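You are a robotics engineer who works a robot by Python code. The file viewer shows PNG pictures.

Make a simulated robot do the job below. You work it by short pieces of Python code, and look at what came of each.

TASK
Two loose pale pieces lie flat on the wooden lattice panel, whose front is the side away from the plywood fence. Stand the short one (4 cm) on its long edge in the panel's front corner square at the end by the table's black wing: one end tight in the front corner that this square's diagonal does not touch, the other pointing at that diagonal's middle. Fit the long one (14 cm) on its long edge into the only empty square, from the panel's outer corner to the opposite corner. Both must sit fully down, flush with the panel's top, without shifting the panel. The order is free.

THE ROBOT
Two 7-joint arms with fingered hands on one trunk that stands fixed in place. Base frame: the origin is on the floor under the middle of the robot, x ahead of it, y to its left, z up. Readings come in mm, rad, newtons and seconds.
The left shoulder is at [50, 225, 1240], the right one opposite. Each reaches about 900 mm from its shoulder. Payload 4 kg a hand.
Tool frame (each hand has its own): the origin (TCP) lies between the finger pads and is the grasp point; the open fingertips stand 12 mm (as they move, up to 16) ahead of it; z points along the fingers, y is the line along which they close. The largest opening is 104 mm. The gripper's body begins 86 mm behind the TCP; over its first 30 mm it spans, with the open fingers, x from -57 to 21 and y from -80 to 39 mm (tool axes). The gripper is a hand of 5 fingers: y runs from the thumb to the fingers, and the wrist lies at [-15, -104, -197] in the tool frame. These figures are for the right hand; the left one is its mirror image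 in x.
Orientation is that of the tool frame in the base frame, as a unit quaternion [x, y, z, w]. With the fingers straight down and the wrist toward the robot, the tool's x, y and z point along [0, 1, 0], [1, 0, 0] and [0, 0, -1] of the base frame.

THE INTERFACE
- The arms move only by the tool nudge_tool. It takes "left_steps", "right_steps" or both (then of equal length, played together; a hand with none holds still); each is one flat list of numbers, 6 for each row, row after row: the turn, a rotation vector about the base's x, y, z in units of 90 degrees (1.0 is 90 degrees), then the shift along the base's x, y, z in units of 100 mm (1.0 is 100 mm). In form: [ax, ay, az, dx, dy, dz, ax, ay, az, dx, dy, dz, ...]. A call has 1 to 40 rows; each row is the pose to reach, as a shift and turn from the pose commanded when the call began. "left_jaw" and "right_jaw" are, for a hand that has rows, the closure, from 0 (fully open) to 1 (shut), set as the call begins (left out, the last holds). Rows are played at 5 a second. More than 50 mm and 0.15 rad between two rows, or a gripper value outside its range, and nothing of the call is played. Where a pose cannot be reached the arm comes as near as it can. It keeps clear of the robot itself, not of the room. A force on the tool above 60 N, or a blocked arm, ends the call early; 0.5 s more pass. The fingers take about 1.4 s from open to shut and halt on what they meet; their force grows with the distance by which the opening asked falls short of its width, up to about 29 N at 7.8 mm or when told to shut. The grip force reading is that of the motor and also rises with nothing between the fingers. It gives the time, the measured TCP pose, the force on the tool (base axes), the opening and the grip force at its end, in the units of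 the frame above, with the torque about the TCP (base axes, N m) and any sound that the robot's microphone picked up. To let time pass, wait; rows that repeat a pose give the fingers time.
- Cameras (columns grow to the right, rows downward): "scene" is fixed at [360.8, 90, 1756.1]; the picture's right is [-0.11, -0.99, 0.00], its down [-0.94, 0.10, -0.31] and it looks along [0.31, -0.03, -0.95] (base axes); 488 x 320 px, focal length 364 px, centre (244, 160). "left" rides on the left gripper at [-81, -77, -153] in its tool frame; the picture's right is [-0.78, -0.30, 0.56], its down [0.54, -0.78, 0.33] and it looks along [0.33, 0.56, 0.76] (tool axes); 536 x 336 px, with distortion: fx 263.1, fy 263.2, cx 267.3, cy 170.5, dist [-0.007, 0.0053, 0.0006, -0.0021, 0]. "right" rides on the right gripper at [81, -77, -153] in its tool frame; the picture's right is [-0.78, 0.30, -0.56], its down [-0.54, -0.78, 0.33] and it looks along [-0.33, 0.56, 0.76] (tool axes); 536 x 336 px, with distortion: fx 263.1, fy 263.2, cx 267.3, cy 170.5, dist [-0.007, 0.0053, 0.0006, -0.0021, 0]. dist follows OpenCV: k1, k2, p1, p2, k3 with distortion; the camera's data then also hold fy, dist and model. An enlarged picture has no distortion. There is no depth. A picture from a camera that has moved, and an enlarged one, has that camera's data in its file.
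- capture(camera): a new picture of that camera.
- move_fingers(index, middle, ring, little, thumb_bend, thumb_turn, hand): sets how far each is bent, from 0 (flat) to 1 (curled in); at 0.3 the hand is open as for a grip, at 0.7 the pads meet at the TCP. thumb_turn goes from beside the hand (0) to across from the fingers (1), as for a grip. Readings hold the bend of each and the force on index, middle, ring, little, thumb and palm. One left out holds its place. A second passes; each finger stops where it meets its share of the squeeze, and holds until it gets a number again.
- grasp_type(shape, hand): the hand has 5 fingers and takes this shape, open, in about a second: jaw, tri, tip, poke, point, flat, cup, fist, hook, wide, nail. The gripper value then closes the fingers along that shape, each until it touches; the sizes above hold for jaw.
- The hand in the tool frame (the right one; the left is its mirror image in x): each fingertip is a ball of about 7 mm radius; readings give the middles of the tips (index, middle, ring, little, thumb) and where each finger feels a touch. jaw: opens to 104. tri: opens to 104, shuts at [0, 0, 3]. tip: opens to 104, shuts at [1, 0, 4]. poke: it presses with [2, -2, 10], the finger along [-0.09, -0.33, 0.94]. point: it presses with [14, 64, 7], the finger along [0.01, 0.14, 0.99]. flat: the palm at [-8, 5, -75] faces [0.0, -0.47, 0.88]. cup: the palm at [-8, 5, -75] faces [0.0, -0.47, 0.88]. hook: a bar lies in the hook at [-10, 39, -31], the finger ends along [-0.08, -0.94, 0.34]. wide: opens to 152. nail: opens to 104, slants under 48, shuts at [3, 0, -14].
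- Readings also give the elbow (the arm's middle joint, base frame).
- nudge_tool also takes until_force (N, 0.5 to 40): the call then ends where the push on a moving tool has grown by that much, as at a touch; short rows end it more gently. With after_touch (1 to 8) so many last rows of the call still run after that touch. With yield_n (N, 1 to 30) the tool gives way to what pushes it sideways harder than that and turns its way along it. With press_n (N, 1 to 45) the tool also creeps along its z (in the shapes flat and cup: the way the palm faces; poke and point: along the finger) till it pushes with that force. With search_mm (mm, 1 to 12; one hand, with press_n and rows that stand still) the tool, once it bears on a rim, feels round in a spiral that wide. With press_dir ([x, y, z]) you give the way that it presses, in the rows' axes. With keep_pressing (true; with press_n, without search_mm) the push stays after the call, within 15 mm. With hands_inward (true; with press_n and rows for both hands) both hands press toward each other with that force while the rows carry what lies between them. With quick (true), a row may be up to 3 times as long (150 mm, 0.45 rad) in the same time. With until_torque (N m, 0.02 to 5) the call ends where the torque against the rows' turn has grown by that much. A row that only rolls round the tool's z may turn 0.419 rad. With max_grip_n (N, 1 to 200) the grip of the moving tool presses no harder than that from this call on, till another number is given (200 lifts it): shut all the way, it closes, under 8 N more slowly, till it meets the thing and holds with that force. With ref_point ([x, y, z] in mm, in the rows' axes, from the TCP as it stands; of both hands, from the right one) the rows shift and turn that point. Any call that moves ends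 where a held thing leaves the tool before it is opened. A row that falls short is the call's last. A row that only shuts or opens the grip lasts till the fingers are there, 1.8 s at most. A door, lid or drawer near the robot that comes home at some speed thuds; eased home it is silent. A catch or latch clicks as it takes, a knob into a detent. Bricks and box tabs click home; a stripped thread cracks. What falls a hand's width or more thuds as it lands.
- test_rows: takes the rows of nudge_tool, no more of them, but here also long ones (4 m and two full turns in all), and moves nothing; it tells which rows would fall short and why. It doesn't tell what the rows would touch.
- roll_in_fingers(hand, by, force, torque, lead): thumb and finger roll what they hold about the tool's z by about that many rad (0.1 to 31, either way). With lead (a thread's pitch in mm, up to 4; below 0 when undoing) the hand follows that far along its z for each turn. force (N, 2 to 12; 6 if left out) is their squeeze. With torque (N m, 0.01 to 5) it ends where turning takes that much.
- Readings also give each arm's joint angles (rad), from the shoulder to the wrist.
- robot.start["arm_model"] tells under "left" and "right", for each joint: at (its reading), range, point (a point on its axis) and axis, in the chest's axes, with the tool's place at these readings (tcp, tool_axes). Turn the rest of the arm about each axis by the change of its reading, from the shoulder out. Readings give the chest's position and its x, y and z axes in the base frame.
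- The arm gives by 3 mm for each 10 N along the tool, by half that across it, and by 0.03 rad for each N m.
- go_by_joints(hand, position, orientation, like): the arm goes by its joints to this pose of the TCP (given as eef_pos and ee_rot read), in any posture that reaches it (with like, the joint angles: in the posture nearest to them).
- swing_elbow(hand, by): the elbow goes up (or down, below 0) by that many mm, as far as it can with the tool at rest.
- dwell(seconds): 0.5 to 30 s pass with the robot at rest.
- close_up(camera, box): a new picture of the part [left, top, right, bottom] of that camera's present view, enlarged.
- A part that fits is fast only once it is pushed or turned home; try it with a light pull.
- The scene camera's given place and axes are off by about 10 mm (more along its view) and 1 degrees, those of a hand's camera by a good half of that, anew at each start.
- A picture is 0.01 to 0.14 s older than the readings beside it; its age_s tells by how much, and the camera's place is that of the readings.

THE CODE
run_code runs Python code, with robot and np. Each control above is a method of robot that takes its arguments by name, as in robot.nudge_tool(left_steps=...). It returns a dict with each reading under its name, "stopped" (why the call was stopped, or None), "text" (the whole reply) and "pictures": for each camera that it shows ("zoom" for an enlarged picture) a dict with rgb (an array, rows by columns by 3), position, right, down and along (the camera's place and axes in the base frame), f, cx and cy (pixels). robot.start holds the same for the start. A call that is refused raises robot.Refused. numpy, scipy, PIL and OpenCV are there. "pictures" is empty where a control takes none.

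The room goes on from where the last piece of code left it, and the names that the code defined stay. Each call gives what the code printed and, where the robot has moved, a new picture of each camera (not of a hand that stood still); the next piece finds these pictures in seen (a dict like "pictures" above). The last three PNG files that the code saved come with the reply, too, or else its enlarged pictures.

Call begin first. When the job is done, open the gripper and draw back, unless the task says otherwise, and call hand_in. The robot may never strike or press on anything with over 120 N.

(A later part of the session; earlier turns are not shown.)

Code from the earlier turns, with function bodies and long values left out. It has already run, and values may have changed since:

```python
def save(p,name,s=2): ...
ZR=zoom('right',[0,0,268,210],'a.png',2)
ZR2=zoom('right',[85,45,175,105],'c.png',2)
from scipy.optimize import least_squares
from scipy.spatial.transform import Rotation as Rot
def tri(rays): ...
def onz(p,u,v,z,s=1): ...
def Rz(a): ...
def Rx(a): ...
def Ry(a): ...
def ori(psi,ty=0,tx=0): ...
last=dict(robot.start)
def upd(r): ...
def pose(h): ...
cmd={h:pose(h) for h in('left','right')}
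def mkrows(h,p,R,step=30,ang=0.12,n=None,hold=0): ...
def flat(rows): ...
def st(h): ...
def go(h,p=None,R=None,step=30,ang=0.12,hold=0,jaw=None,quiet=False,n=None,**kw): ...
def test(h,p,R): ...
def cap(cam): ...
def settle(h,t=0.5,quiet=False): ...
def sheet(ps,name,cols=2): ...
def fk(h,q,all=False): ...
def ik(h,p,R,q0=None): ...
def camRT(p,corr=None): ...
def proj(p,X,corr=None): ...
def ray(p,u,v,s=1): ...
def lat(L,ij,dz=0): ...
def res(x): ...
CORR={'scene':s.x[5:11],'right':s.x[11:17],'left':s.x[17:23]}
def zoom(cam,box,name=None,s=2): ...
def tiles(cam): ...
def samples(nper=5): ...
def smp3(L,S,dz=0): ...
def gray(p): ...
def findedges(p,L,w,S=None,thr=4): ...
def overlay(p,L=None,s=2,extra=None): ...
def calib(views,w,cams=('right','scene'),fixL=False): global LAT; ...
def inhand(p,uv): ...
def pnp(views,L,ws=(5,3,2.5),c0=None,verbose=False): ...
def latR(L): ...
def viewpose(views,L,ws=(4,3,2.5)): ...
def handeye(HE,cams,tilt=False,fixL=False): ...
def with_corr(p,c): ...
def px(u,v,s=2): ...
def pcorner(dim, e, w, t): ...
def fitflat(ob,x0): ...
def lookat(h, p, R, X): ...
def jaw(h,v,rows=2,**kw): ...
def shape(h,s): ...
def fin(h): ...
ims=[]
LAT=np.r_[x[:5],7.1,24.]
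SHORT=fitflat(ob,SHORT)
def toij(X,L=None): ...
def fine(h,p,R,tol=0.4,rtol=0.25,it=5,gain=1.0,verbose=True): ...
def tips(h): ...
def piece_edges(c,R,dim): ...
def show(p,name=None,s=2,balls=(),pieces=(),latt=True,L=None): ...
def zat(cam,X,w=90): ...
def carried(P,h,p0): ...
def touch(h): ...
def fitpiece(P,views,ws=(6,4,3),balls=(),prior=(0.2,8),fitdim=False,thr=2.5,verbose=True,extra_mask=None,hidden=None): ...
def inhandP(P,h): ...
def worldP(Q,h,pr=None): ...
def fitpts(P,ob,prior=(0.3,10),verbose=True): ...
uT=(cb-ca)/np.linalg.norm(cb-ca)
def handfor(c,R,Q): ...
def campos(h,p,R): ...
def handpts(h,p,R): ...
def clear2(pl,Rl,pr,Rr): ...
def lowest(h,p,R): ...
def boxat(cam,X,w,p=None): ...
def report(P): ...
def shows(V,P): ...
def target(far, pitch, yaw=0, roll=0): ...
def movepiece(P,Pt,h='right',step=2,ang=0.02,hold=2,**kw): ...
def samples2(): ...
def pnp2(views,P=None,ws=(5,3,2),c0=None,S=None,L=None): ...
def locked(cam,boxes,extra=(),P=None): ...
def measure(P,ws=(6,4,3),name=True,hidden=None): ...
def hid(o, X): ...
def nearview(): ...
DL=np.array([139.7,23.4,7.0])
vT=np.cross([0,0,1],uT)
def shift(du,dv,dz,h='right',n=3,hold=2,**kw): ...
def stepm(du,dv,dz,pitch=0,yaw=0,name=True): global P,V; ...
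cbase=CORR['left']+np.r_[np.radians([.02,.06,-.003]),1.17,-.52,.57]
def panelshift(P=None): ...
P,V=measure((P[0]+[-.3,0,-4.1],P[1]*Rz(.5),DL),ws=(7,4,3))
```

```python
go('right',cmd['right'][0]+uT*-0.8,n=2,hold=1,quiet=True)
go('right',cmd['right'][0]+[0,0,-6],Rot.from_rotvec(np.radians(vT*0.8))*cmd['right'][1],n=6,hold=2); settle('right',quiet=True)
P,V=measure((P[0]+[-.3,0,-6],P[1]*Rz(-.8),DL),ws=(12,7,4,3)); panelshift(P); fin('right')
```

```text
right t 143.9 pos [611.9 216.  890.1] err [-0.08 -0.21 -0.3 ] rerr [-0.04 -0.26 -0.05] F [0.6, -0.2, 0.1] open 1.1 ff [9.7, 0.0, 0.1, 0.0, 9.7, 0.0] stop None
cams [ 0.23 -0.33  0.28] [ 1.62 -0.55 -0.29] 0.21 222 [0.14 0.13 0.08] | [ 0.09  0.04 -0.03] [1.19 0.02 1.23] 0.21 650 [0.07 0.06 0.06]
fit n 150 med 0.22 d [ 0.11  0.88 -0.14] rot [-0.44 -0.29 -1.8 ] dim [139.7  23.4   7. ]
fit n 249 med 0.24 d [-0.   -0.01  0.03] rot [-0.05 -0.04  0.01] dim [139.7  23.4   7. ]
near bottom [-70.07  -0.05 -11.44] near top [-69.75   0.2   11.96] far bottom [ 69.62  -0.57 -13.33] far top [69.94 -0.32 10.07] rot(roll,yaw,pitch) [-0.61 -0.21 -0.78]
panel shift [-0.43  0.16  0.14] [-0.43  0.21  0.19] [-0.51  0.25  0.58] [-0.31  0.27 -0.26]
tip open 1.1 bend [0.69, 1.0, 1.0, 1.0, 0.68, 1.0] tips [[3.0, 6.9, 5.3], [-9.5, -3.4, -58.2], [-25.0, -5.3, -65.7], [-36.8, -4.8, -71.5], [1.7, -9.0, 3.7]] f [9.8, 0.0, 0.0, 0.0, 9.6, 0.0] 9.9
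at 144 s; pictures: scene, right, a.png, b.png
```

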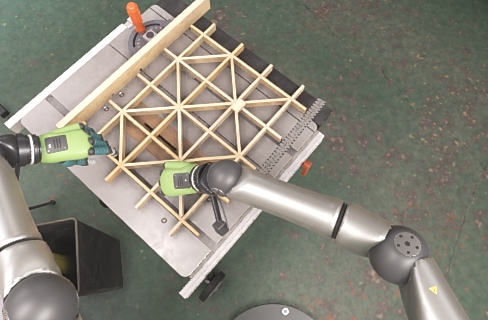

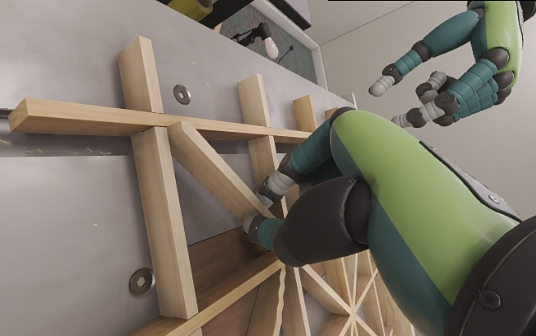

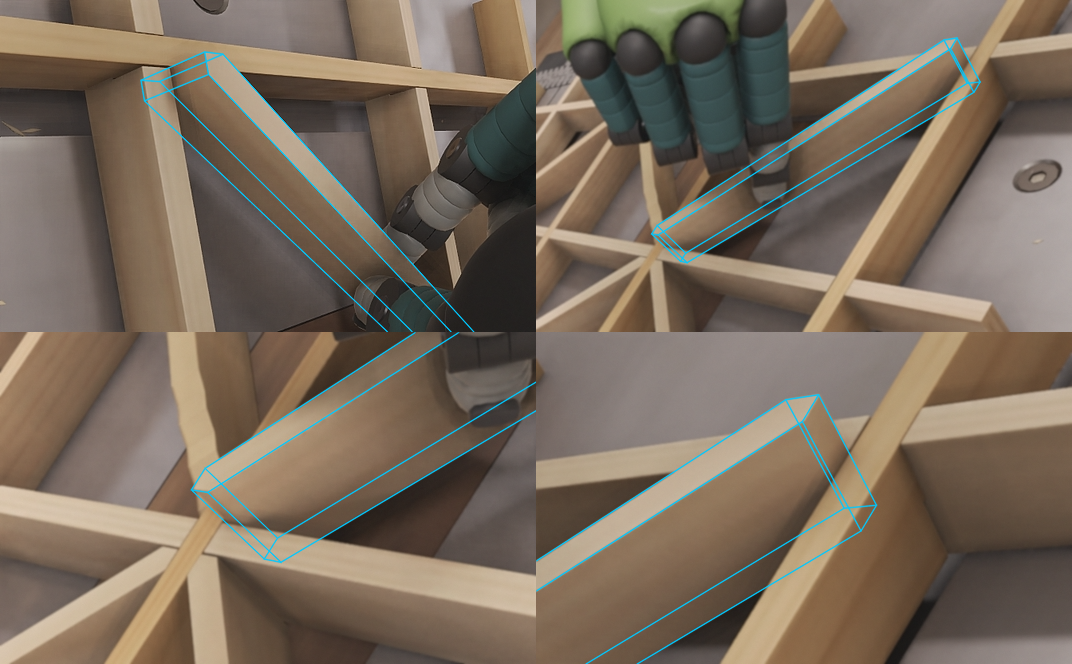

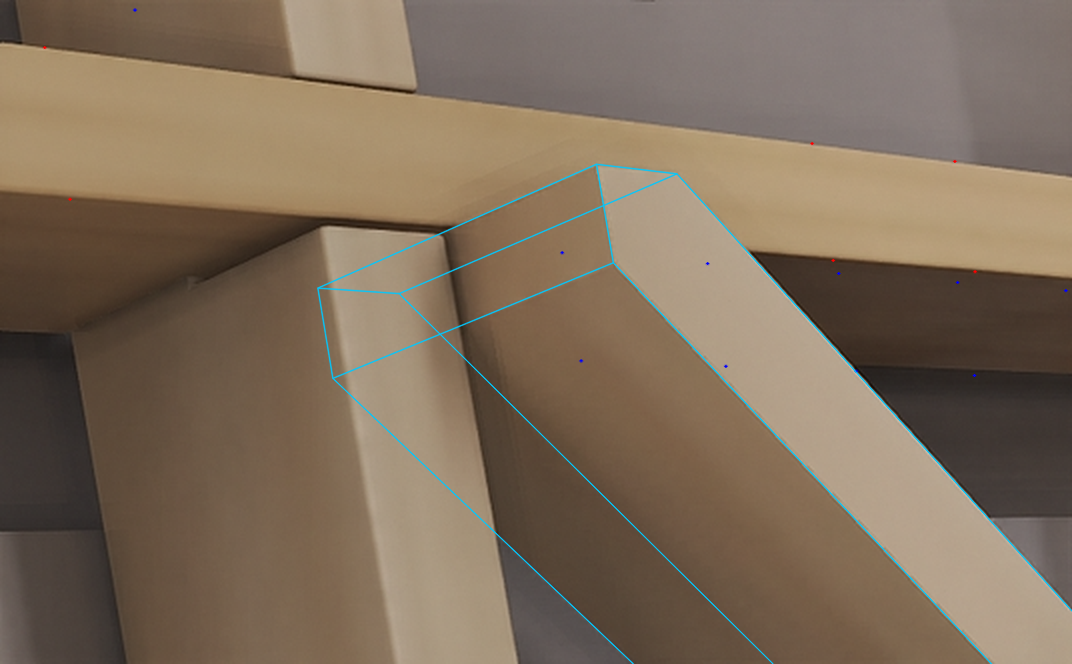

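```python
go('right',cmd['right'][0]+uT*0.45+[0,0,-8],n=8,hold=2); settle('right',quiet=True); panelshift(P)
jaw('right',0.8,rows=5); fin('right'); print(touch('right'))
go('right',cmd['right'][0]+[0,0,30],step=5,hold=2); settle('right',quiet=True)
P,V=measure(target((69.85,0,-22.5),0),ws=None); panelshift(P)
save(V[1],'c.png')
```

```text
right t 146.5 pos [612.1 216.1 882. ] err [-0.33 -0.09 -0.4 ] rerr [-0.04 -0.26 -0.05] F [-0.5, 0.7, 0.4] open 1.1 ff [9.7, 0.1, 0.1, 0.0, 9.8, 0.0] stop None
panel shift [-0.5   0.25  0.22] [-0.5   0.28  0.3 ] [-0.55  0.29  0.67] [-0.44  0.31 -0.07]
tip open 22.6 bend [0.61, 0.93, 0.95, 0.96, 0.62, 1.0] tips [[-1.2, 17.9, 3.7], [-9.1, -3.8, -48.2], [-25.3, -6.8, -56.4], [-36.0, -8.2, -62.3], [-0.3, -17.8, 3.3]] f [0.0, 0.0, 0.0, 0.1, 0.0, 0.0] 0.0
[]
right t 150.7 pos [613.3 215.1 912. ] err [ 0.87 -1.09 -0.4 ] rerr [ 0.07  0.21 -0.02] F [0.4, 0.1, -0.1] open 22.6 ff [0.0, 0.0, 0.0, 0.0, 0.0, 0.0] stop None
cams [0.24 0.01 0.11] [-0.54  0.41  0.46] 0.2 321 [0.09 0.11 0.04] | [ 0.11  0.03 -0.04] [1.31 0.11 1.4 ] 0.2 647 [0.08 0.07 0.07]
panel shift [-0.47  0.26  0.21] [-0.47  0.32  0.28] [-0.57  0.35  0.73] [-0.34  0.38 -0.22]
at 151 s; pictures: scene, right, a.png, b.png, c.png
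```

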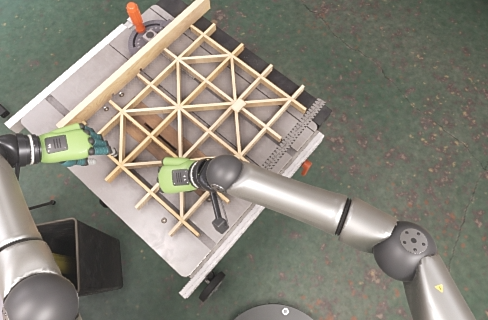

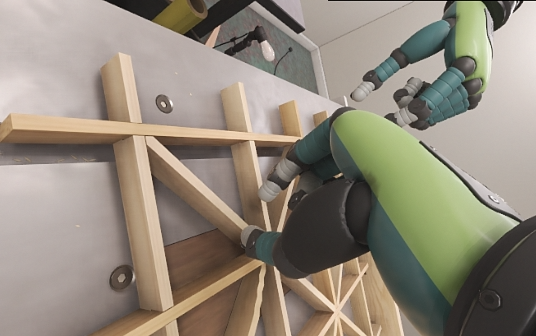

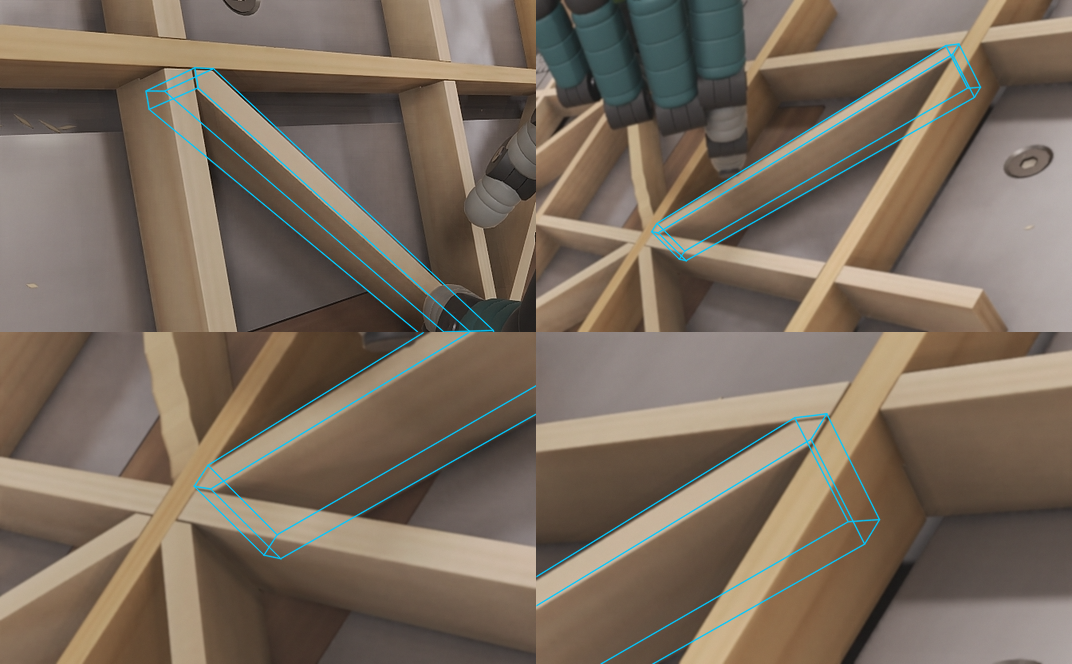

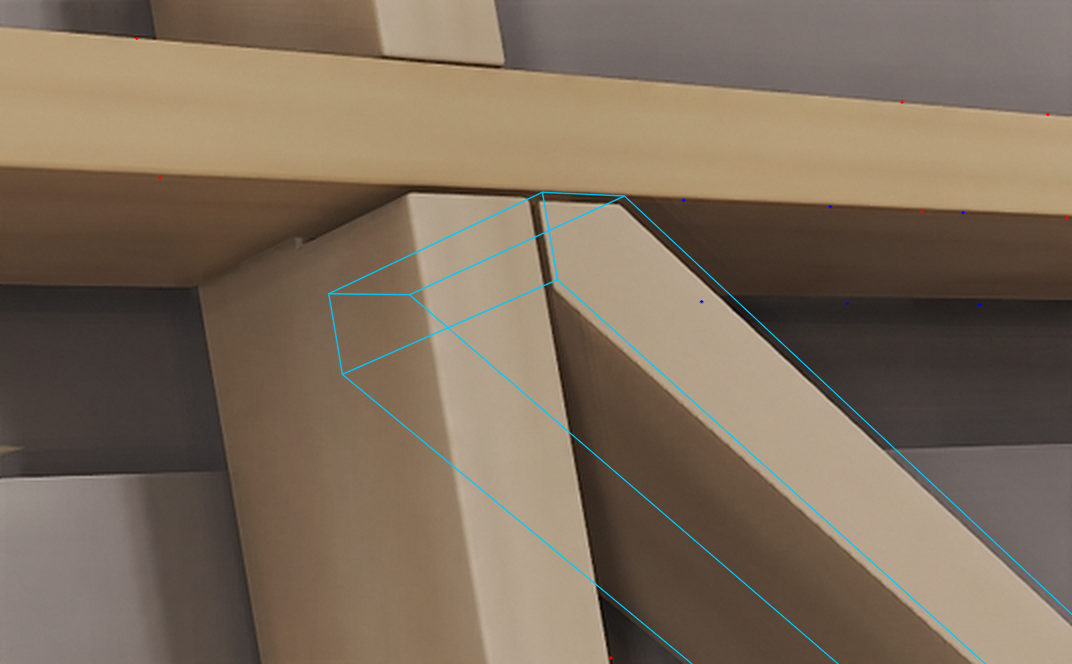

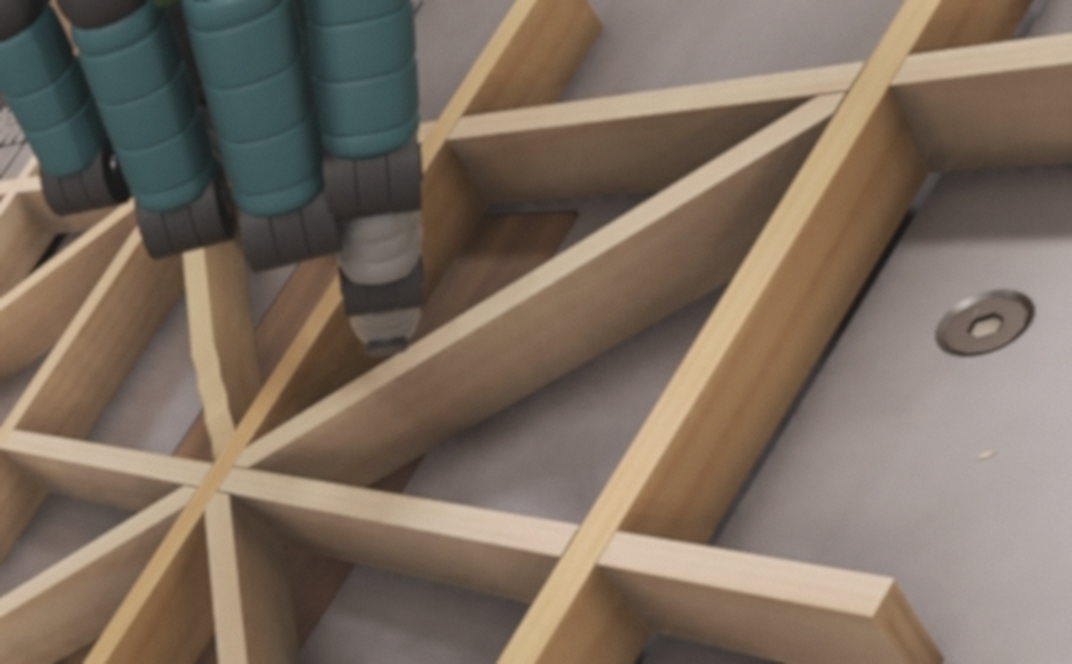

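```python
Pf=fitpiece(target((69.85,0,-23.4),0),V,ws=(5,4,3),balls=['right'],thr=1.5,hidden=hid); report(Pf)
go('right',cmd['right'][0]+[0,0,60],step=15)
p,R=[730,10,950],ori(20,-10,-10)
print(lookat('right',p,R,[809,52,886]),test('right',p,R).split('\n')[0],lowest('right',p,R))
if 'every' in test('right',p,R):
    go('right',np.array(p)+[0,0,30],R); go('right',p,R,step=10,hold=2); settle('right')
# finger joints from the earlier side view
pL,RL=np.array([500.2,239.8,1018.4]),ori(0)
def ontool(im,u,v,x=0):
    o,d_=ray(im,u,v,1); o=RL.inv().apply(o-pL); d_=RL.inv().apply(d_); return o+d_*(x-o[0])/d_[0]
for nm,im,pts in(('6.9',ims[2],dict(it=(186,249),dip=(218,240),pip=(262,208),mcp=(323,136),tt=(140,227),tip=(146,190),tm=(155,107))),('44',ims[1],dict(it=(222,263),dip=(250,252),pip=(286,219),mcp=(324,136),tt=(98,207),tip=(104,166),tm=(130,80)))):
    print(nm,{k:ontool(im,*uv).round(1).tolist() for k,uv in pts.items()})
save(ims[2],'a.png'); save(ims[1],'b.png')
```

```text
fit n 227 med 0.23 d [0.32 0.11 0.14] rot [-0.2   0.02 -0.03] dim [139.7  23.4   7. ]
near bottom [-69.53  -0.2  -23.25] near top [-69.52  -0.12   0.15] far bottom [ 70.17  -0.16 -23.32] far top [70.18 -0.08  0.08] rot(roll,yaw,pitch) [-0.2   0.02 -0.03]
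right t 152.5 pos [612.7 214.7 973.2] err [ 0.27 -1.49  0.8 ] rerr [-0.16  0.1  -0.06] F [0.1, 0.6, -0.1] open 22.6 ff [0.1, 0.0, 0.0, 0.0, 0.1, 0.1] stop None
(array([232.25, 157.34]), np.float64(278.6094013450559)) every row is in reach 932.8152092772502
right t 154.9 pos [730.2   9.4 979.7] err [ 0.2 -0.6 -0.3] rerr [ 0.23 -0.02 -0.09] F [0.2, 0.8, 0.6] open 22.6 ff [0.1, 0.1, 0.1, 0.1, 0.0, 0.1] stop None
right t 156.0 pos [731.9  10.7 951.2] err [1.9 0.7 1.2] rerr [0.11 0.05 0.15] F [0.0, -0.7, 0.2] open 22.6 ff [0.0, 0.1, 0.0, 0.0, 0.1, 0.0] stop None
right t 156.5 pos [731.8  10.7 951.2] err [1.8 0.7 1.2] rerr [0.11 0.05 0.15] F [-0.7, -0.2, -0.8] open 22.6 ff [0.0, 0.0, 0.1, 0.0, 0.1, 0.0] stop None
6.9 {'it': [0.0, 11.1, 3.8], 'dip': [0.0, 21.9, -7.0], 'pip': [0.0, 31.5, -31.5], 'mcp': [0.0, 36.7, -78.3], 'tt': [0.0, -12.1, 2.9], 'tip': [0.0, -18.6, -13.8], 'tm': [0.0, -33.6, -47.5]}
44 {'it': [0.0, 30.5, 3.0], 'dip': [0.0, 39.8, -8.4], 'pip': [0.0, 45.9, -32.5], 'mcp': [0.0, 37.1, -78.6], 'tt': [0.0, -31.0, 2.2], 'tip': [0.0, -37.6, -15.1], 'tm': [0.0, -46.5, -51.6]}
at 157 s; pictures: scene, right, a.png, b.png
```

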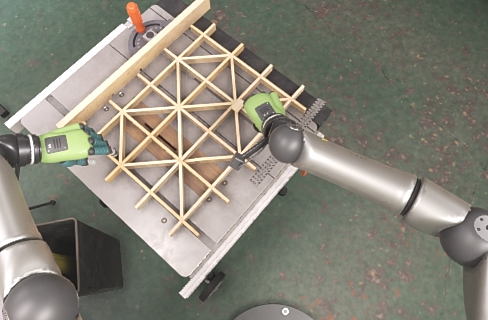

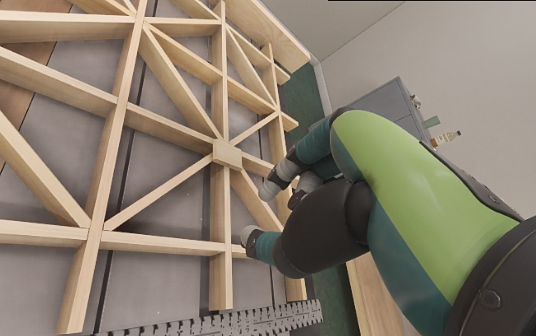

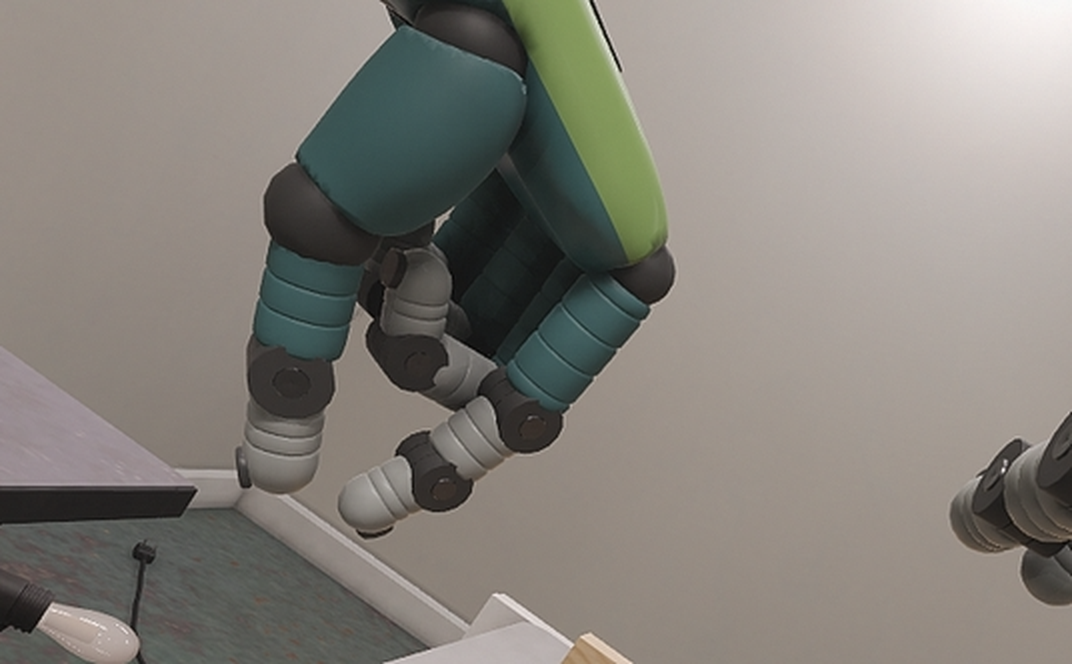

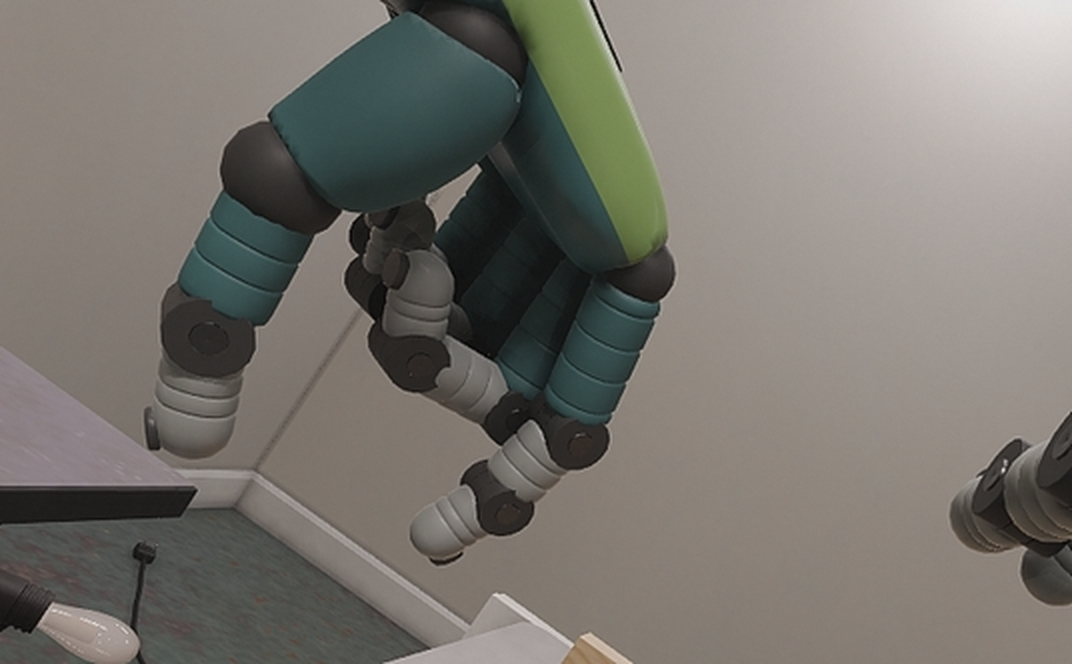

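```python
print('mid dip',ontool(ims[1],205,180,10),'mid pip',ontool(ims[1],253,207,14))
DS=np.array([38.4,23.4,5.8]); PS=(np.array([SHORT[0],SHORT[1],LAT[2]+2.9]),Rz(SHORT[2]),DS)
pr=cap('right')
Vs,ir=locked('right',[[0,0,268,168],[0,168,268,336]],[boxat('right',PS[0],80,pr)],PS); print(ir)
p=robot.start['pictures']['right']; c0,_,_,_=pnp2([p,ZR],PS); A=with_corr(ZR2,c0)
PS=fitpiece(PS,[Vs[2],A],ws=(6,4,3),fitdim=True,thr=1.5)
print(PS[0],toij(PS[0]),(toij(PS[0])[:2]-[3,1])*LAT[4],PS[1].as_euler('zyx',degrees=True))
show(Vs[2],'a.png',pieces=[PS]);show(A,'b.png',pieces=[PS])
```

```text
mid dip [ 10.     4.87 -28.38] mid pip [ 14.    34.9  -27.12]
(array([-0.  ,  0.01,  0.  ,  3.88,  6.85, -0.34]), np.float64(0.11047182681168766), 588, array([0.07, 0.06, 0.05]))
fit n 193 med 0.27 d [ 0.03 -0.48  0.47] rot [-2.41 -2.22 -1.28] dim [38.53 24.3   6.41]
[808.73  51.45 886.57] [2.99 0.89 3.37] [ -0.93 -11.99] [-48.71   0.31  -3.27]
at 157 s; pictures: a.png, b.png
```

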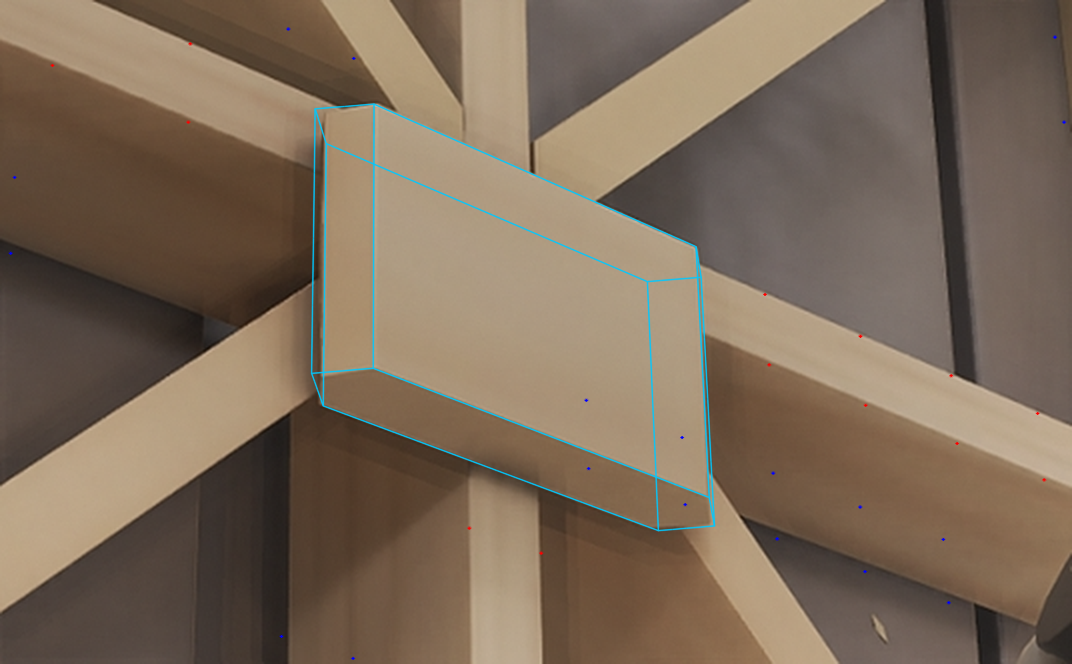

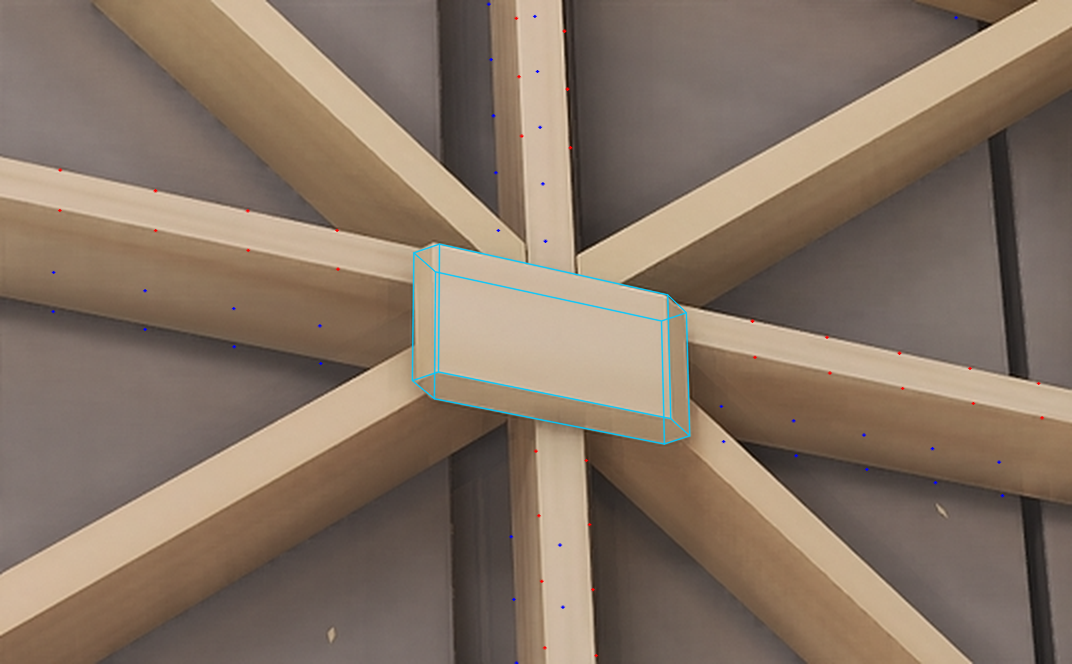

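```python
B=Vs[2]
ob=[(A,(-1,1,1),(433,243)),(A,(-1,-1,1),(437,372)),(A,(-1,1,0),(415,250)),(A,(-1,-1,0),(417,381)),(A,(-1,-1,-1),(431,397)),(A,(1,1,1),(667,295)),(A,(1,-1,1),(672,420)),(A,(1,1,0),(684,311)),(A,(1,-1,0),(690,437)),(A,(1,-1,-1),(662,443)),
(B,(-1,1,1),(375,104)),(B,(-1,-1,1),(373,368)),(B,(1,1,1),(697,247)),(B,(1,-1,1),(708,496)),(B,(-1,1,0),(327,111)),(B,(-1,-1,0),(322,376)),(B,(-1,-1,-1),(323,404)),(B,(1,-1,-1),(659,530))]
def res(x):
    c=np.array([x[0],x[1],LAT[2]+x[5]/2+x[8]]); R=Rz(x[2]).as_matrix()
    return np.concatenate([proj(P_,c+R@np.array([k[0]*(x[3]/2-abs(k[2])*x[6 if k[0]<0 else 7]),k[1]*x[4]/2,k[2]*x[5]/2]))[0]-px(*uv) for P_,k,uv in ob])
s=least_squares(res,[809,52,-47,38,24,6,3,3,0]); print(s.x,s.fun)
save(zoom('right',[205,135,250,172]),'a.png')
```

```text
[808.51  51.16 -47.15  38.31  23.57   6.26   2.25   3.13   0.8 ] [ 0.07 -0.43 -0.45 -0.11 -0.65  0.61 -0.32 -0.16 -0.32 -0.39 -0.16 -0.06  0.45 -0.09 -0.07  0.3   0.14 -0.68  1.48 -0.12  0.38 -0.34  0.57  0.92  0.02  0.49
 -0.04  1.41 -0.06 -0.31  0.61  0.43 -0.27 -0.7  -1.5  -1.33]
at 157 s; pictures: a.png
```

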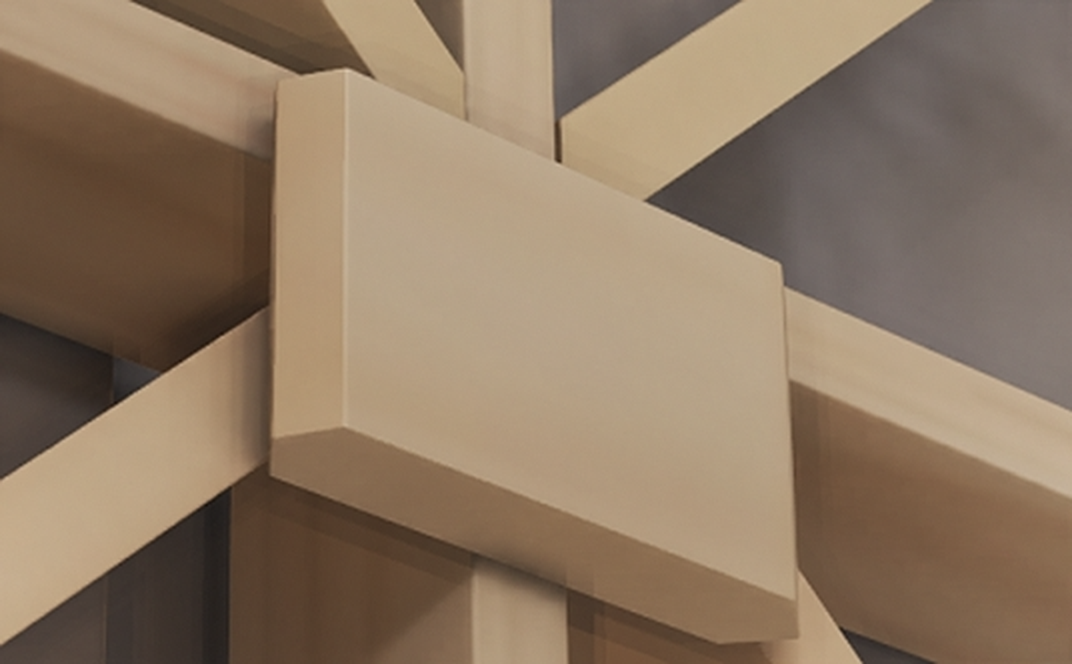

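```python
DS=np.array([38.3,23.5,7.0]); PS=(np.array([808.5,51.2,LAT[2]+3.6]),Rz(-47.15),DS)
GS=PS[0]+PS[1].apply([0,1.8,1.2])
RS=ori(-47.15,48); PSg=GS-RS.apply([0,-0.3,3.4])
print(PSg,ik('left',PSg,RS,[1.059,0.293,-0.993,1.332,0.365,-1.126,-0.155]))
A_,r_=handpts('left',PSg,RS); print(np.c_[A_,A_[:,2]-r_-LAT[2],np.array([toij(a)[:2] for a in A_])])
for p,R in(([770,-130,960],ori(50,-20,-10)),([790,-110,970],ori(55,-25,-5)),([760,-140,950],ori(60,-15,-15))):
    print(campos('right',p,R),lookat('right',p,R,GS),ik('right',p,R),clear2(PSg,RS,p,R),clear2(PSg+[0,0,60],RS,p,R),lowest('right',p,R))
```

```text
[808.17  50.49 890.28] (array([ 1.05, -0.  , -1.03,  0.72,  0.08, -0.71, -0.13]), np.float64(0.0007411730949258413))
[[ 827.35   34.18  887.6    -5.6     3.23    0.9 ]
 [ 792.8    70.33  888.27   -4.93    2.76    0.9 ]
 [ 830.6     9.91  900.32    6.11    3.42    0.77]
 [ 818.33  -15.11  923.74   27.53    3.51    0.52]
 [ 826.53   19.78  923.88   29.67    3.32    0.8 ]
 [ 831.17   24.08  951.83   57.62    3.32    0.86]
 [ 828.84    1.46  967.22   71.01    3.46    0.7 ]
 [ 782.82   -0.31  958.3    35.1     3.18    0.37]
 [ 745.83   47.21  926.71   21.51    2.61    0.43]
 [ 732.47   21.19  978.38   53.17    2.71    0.17]
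 [ 684.57   31.31 1003.8    75.6     2.33   -0.09]
 [ 637.47   33.99 1033.25   95.04    2.     -0.4 ]
 [ 632.71   -7.25  932.46   21.26    2.26   -0.7 ]
 [ 651.73    7.67  959.22   61.01    2.28   -0.47]]
[ 609.9  -129.33 1061.32] (array([201.12,  57.83]), np.float64(288.8387891401164)) (array([ 1.31,  0.48, -1.4 ,  1.06,  1.33, -0.62, -0.44]), np.float64(0.002453332862406553)) 44.90148079228881 28.98721750895531 943.1443524856417
[ 627.78 -106.33 1067.82] (array([200.03,  59.86]), np.float64(271.42745235687534)) (array([ 1.35,  0.36, -1.41,  0.93,  1.31, -0.68, -0.55]), np.float64(0.007717194284509475)) 28.43921009816239 4.775171318857794 955.3166747547153
[ 606.6  -183.04 1052.54] (array([225.31,  86.05]), np.float64(332.40221812910437)) (array([ 1.24,  0.49, -1.28,  0.94,  1.81, -0.69, -1.04]), np.float64(0.0250710511092919)) 52.804943342274825 45.55184051417679 930.9509618943233
at 157 s; pictures: none, as the robot has not moved
```

```python
def gos(h,p,R,**kw):
    t=test(h,p,R).split('\n')[0]
    if 'every row' not in t: raise RuntimeError(t)
    return go(h,p,R,**kw)
gos('right',[730,-40,1000],ori(30,-10,-10))
gos('right',[750,-175,960],ori(58,-15,-20))
gos('left',[650,340,1030],ori(-70,10,-10)); print(last['left_joint angles'])
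gos('left',[750,130,1010],ori(-47,35),jaw=0.53); print(last['left_joint angles'])
gos('left',PSg+[0,0,30],RS,step=12,hold=2); settle('left'); fin('left'); print(last['left_joint angles'])
show(zat('left',GS+[0,0,15],200),'a.png',balls=['left'],pieces=[PS]); show(zat('right',GS+[0,0,15],110),'b.png',balls=['left'],pieces=[PS])
```

```text
right t 157.8 pos [ 730.7  -41.2 1000.7] err [ 0.7 -1.2  0.7] rerr [ 0.06 -0.11  0.32] F [-0.6, 0.5, 0.8] open 22.6 ff [0.0, 0.1, 0.0, 0.0, 0.0, 0.1] stop None
right t 159.3 pos [ 750.8 -174.3  960.1] err [0.8 0.7 0.1] rerr [-0.1   0.05 -0.09] F [0.2, 1.1, 0.2] open 22.6 ff [0.0, 0.0, 0.0, 0.1, 0.1, 0.1] stop None
left t 160.9 pos [ 641.1  346.8 1052.1] err [-8.9  6.8 22.1] rerr [ 0.14 -0.01  0.27] F [0.1, -0.2, -0.5] open 41.7 ff [0.0, 0.0, 0.1, 0.0, 0.0, 0.0] stop None
[0.979, 0.799, -0.482, 1.208, 1.602, -1.457, -1.145]
left t 163.5 pos [ 741.4  137.2 1033. ] err [-8.6  7.2 23. ] rerr [-0.02 -0.05  0.05] F [-0.4, 0.3, 1.0] open 48.6 ff [0.1, 0.0, 0.0, 0.1, 0.0, 0.0] stop None
[1.084, 0.372, -0.853, 1.365, 0.545, -1.187, -0.309]
left t 166.4 pos [799.1  56.6 942.7] err [-9.07  6.11 22.42] rerr [-0.13 -0.28  0.09] F [0.0, 0.2, 0.2] open 48.6 ff [0.0, 0.1, 0.1, 0.1, 0.0, 0.0] stop None
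left t 166.9 pos [799.   56.7 942.5] err [-9.17  6.21 22.22] rerr [-0.13 -0.28  0.09] F [0.0, -0.2, 0.8] open 48.6 ff [0.0, 0.1, 0.1, 0.1, 0.0, 0.0] stop None
tip open 48.6 bend [0.51, 0.93, 0.95, 0.96, 0.51, 1.0] tips [[0.5, 30.8, 4.1], [8.3, -3.8, -47.2], [25.0, -6.7, -54.7], [36.1, -9.4, -62.1], [0.1, -31.9, 2.6]] f [0.0, 0.1, 0.1, 0.1, 0.0, 0.0] 0.1
[1.059, 0.082, -1.004, 0.93, 0.14, -0.862, -0.182]
at 167 s; pictures: scene, right, left, a.png, b.png
```

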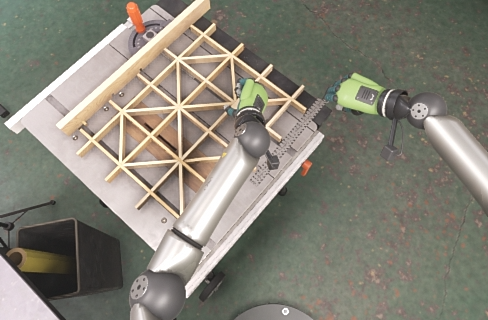

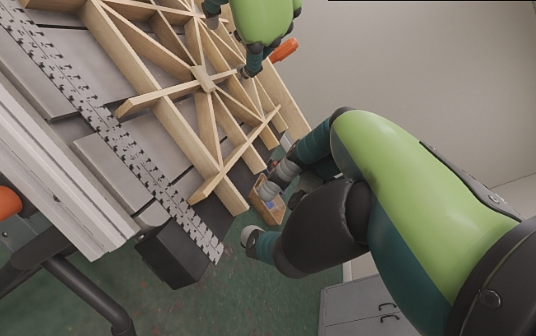

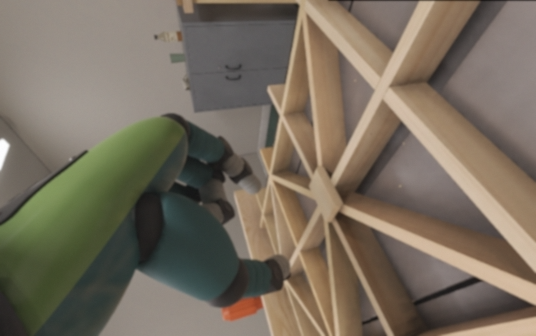

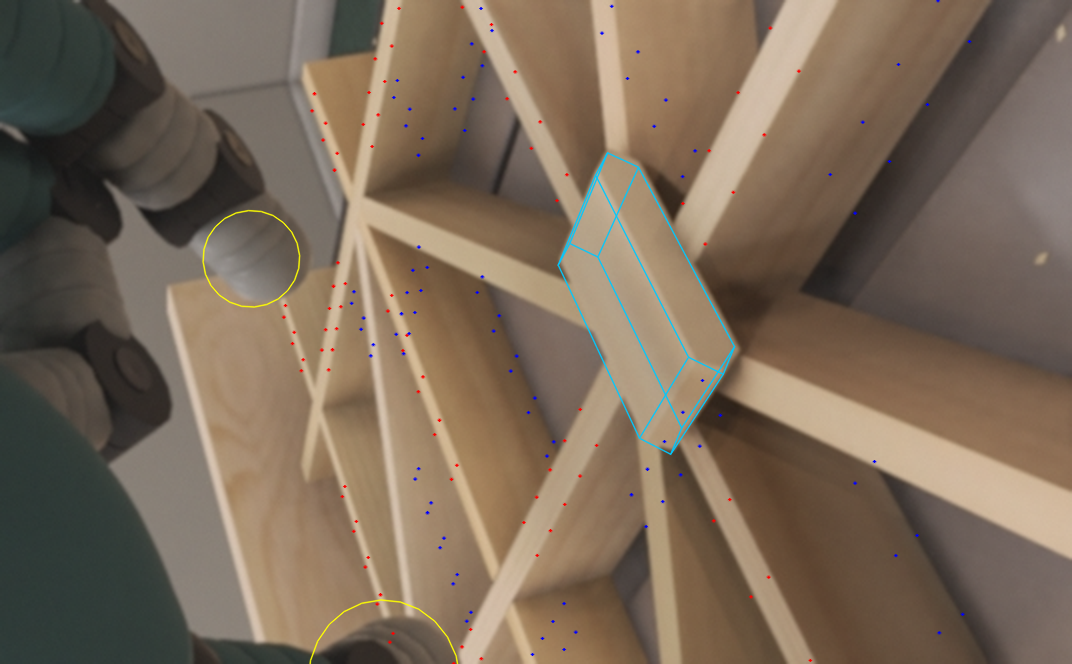

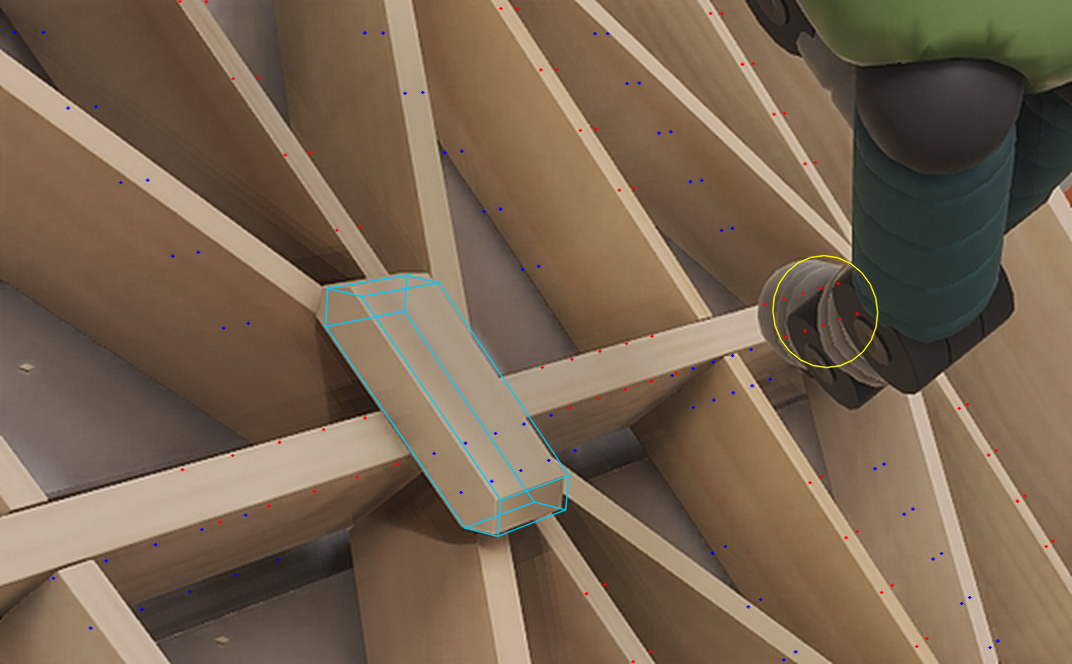

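```python
cmd['left']=(pose('left')[0],cmd['left'][1])
def truepose(h,P=None,verbose=True):
    bx=[[0,0,268,168],[0,168,268,336]] if h=='right' else [[268,0,536,168],[268,168,536,336]]
    base=cap(h); zs=[zoom(h,b) for b in bx]
    c0,_,_,_=pnp2([base],P,(7,5)); c,m,n,cov=pnp2([base]+zs,P,(4,3,2),c0=c0)
    M1,o1=camRT(base,c); M0,o0=camRT(base); dR=Rot.from_matrix(M1@M0.T); p,R=pose(h)
    pt=o1+dR.apply(p-o0)
    if verbose: print('true-read',pt-p,dR.as_rotvec(degrees=True),round(m,2),n)
    return pt,dR*R,c
gos('left',PSg+[0,0,12],RS,step=8,hold=2); settle('left')
pt,Rt,c=truepose('left',PS); print(pt-PSg,(Rt*RS.inv()).as_rotvec(degrees=True))
vl=with_corr(zat('left',GS+[0,0,6],170),c); _,_,cr=truepose('right',PS); vr=with_corr(zat('right',GS+[0,0,6],80),cr)
show(vl,'a.png',balls=['left'],pieces=[PS]); show(vr,'b.png',balls=['left'],pieces=[PS])
```

```text
left t 168.6 pos [807.6  51.3 900.9] err [-0.57  0.81 -1.38] rerr [-0.13 -0.28  0.09] F [0.0, 0.2, 0.8] open 48.6 ff [0.0, 0.1, 0.0, 0.0, 0.1, 0.0] stop None
left t 169.1 pos [807.6  51.5 901.1] err [-0.57  1.01 -1.18] rerr [-0.13 -0.28  0.09] F [0.5, 0.0, -0.8] open 48.6 ff [0.0, 0.1, 0.0, 0.1, 0.0, 0.0] stop None
true-read [ 1.42  0.48 -0.85] [0.07 0.23 0.03] 0.12 172
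[0.85 1.49 9.97] [-0.06 -0.05  0.12]
true-read [ 0.46 -0.63  0.1 ] [ 0.07 -0.04  0.03] 0.09 476
at 169 s; pictures: scene, left, a.png, b.png
```

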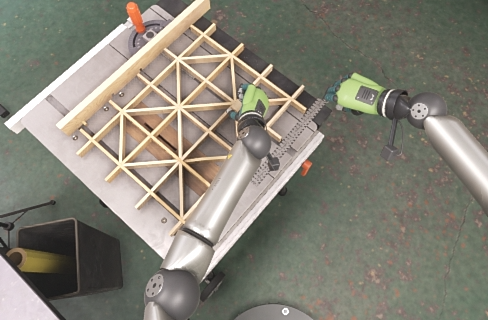

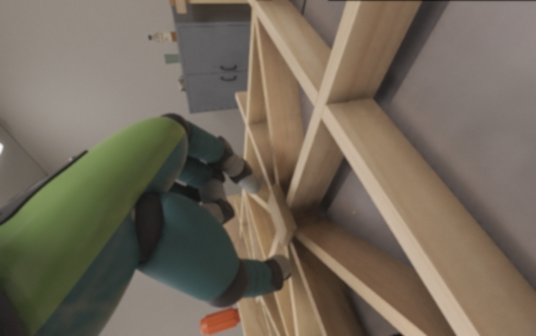

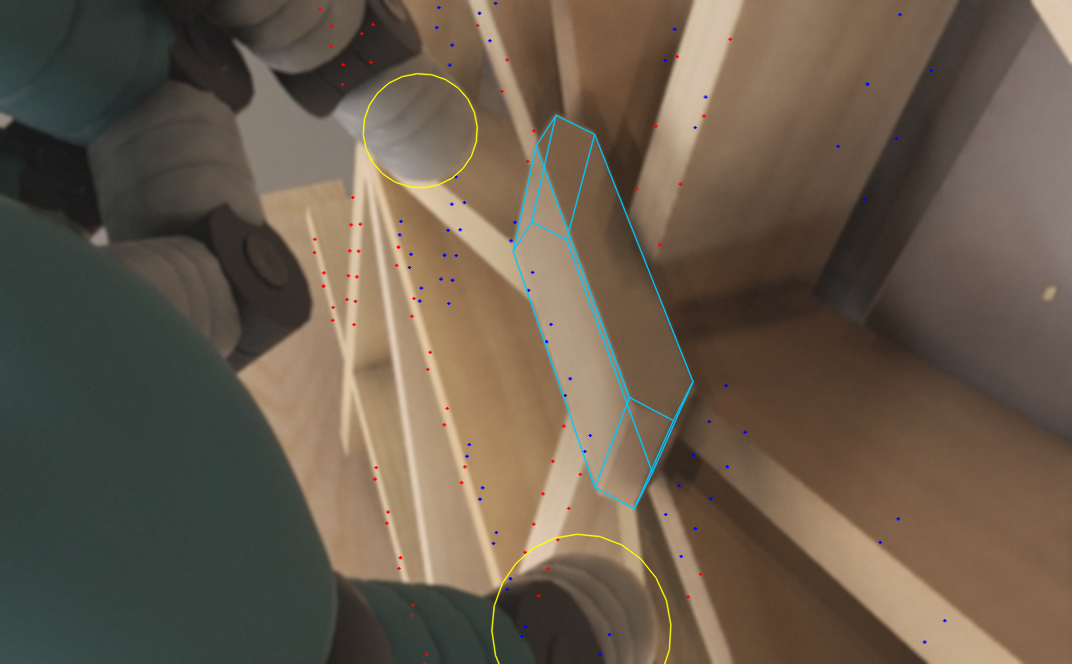

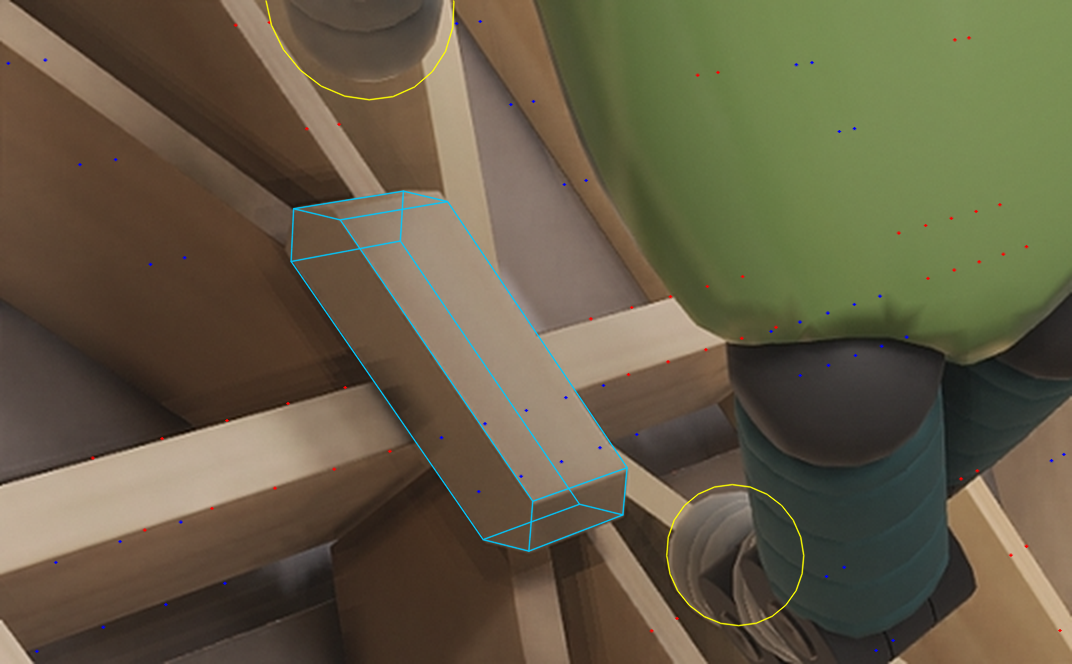

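```python
go('left',cmd['left'][0]+(PSg-pt)+[0,0,2.5],step=2,hold=2); settle('left',quiet=True)
pt,Rt,c=truepose('left',PS); print(pt-PSg,last['left_finger forces'])
if max(last['left_finger forces'])<0.3:
    go('left',cmd['left'][0]+(PSg-pt)*[.7,.7,1],step=1,hold=2); settle('left',quiet=True)
    pt,Rt,c=truepose('left',PS); print(pt-PSg,last['left_finger forces'],touch('left'))
vl=with_corr(zat('left',GS,170),c); vr=with_corr(zat('right',GS,80),cr)
show(vl,'a.png',balls=['left'],pieces=[PS]); show(vr,'b.png',balls=['left'],pieces=[PS])
```

```text
left t 170.8 pos [806.7  49.5 893.9] err [-0.63  0.51 -0.91] rerr [-0.13 -0.28  0.09] F [0.4, -0.4, 0.6] open 48.6 ff [0.0, 0.0, 0.0, 0.1, 0.0, 0.0] stop None
true-read [ 0.96 -0.5  -0.35] [-0.02  0.14  0.01] 0.1 146
[-0.11 -1.88  4.37] [0.0, 0.0, 0.1, 0.0, 0.2, 0.1]
left t 172.8 pos [805.9  51.5 890.1] err [-1.5   1.19 -0.34] rerr [-0.13 -0.28  0.09] F [-0.7, -0.2, -0.7] open 48.6 ff [0.0, 0.0, 0.0, 0.0, 0.0, 0.1] stop None
true-read [ 2.61 -0.75  0.55] [-0.02  0.17 -0.03] 0.09 138
[0.34 0.27 0.36] [0.0, 0.0, 0.0, 0.0, 0.1, 0.1] []
at 173 s; pictures: scene, left, a.png, b.png
```

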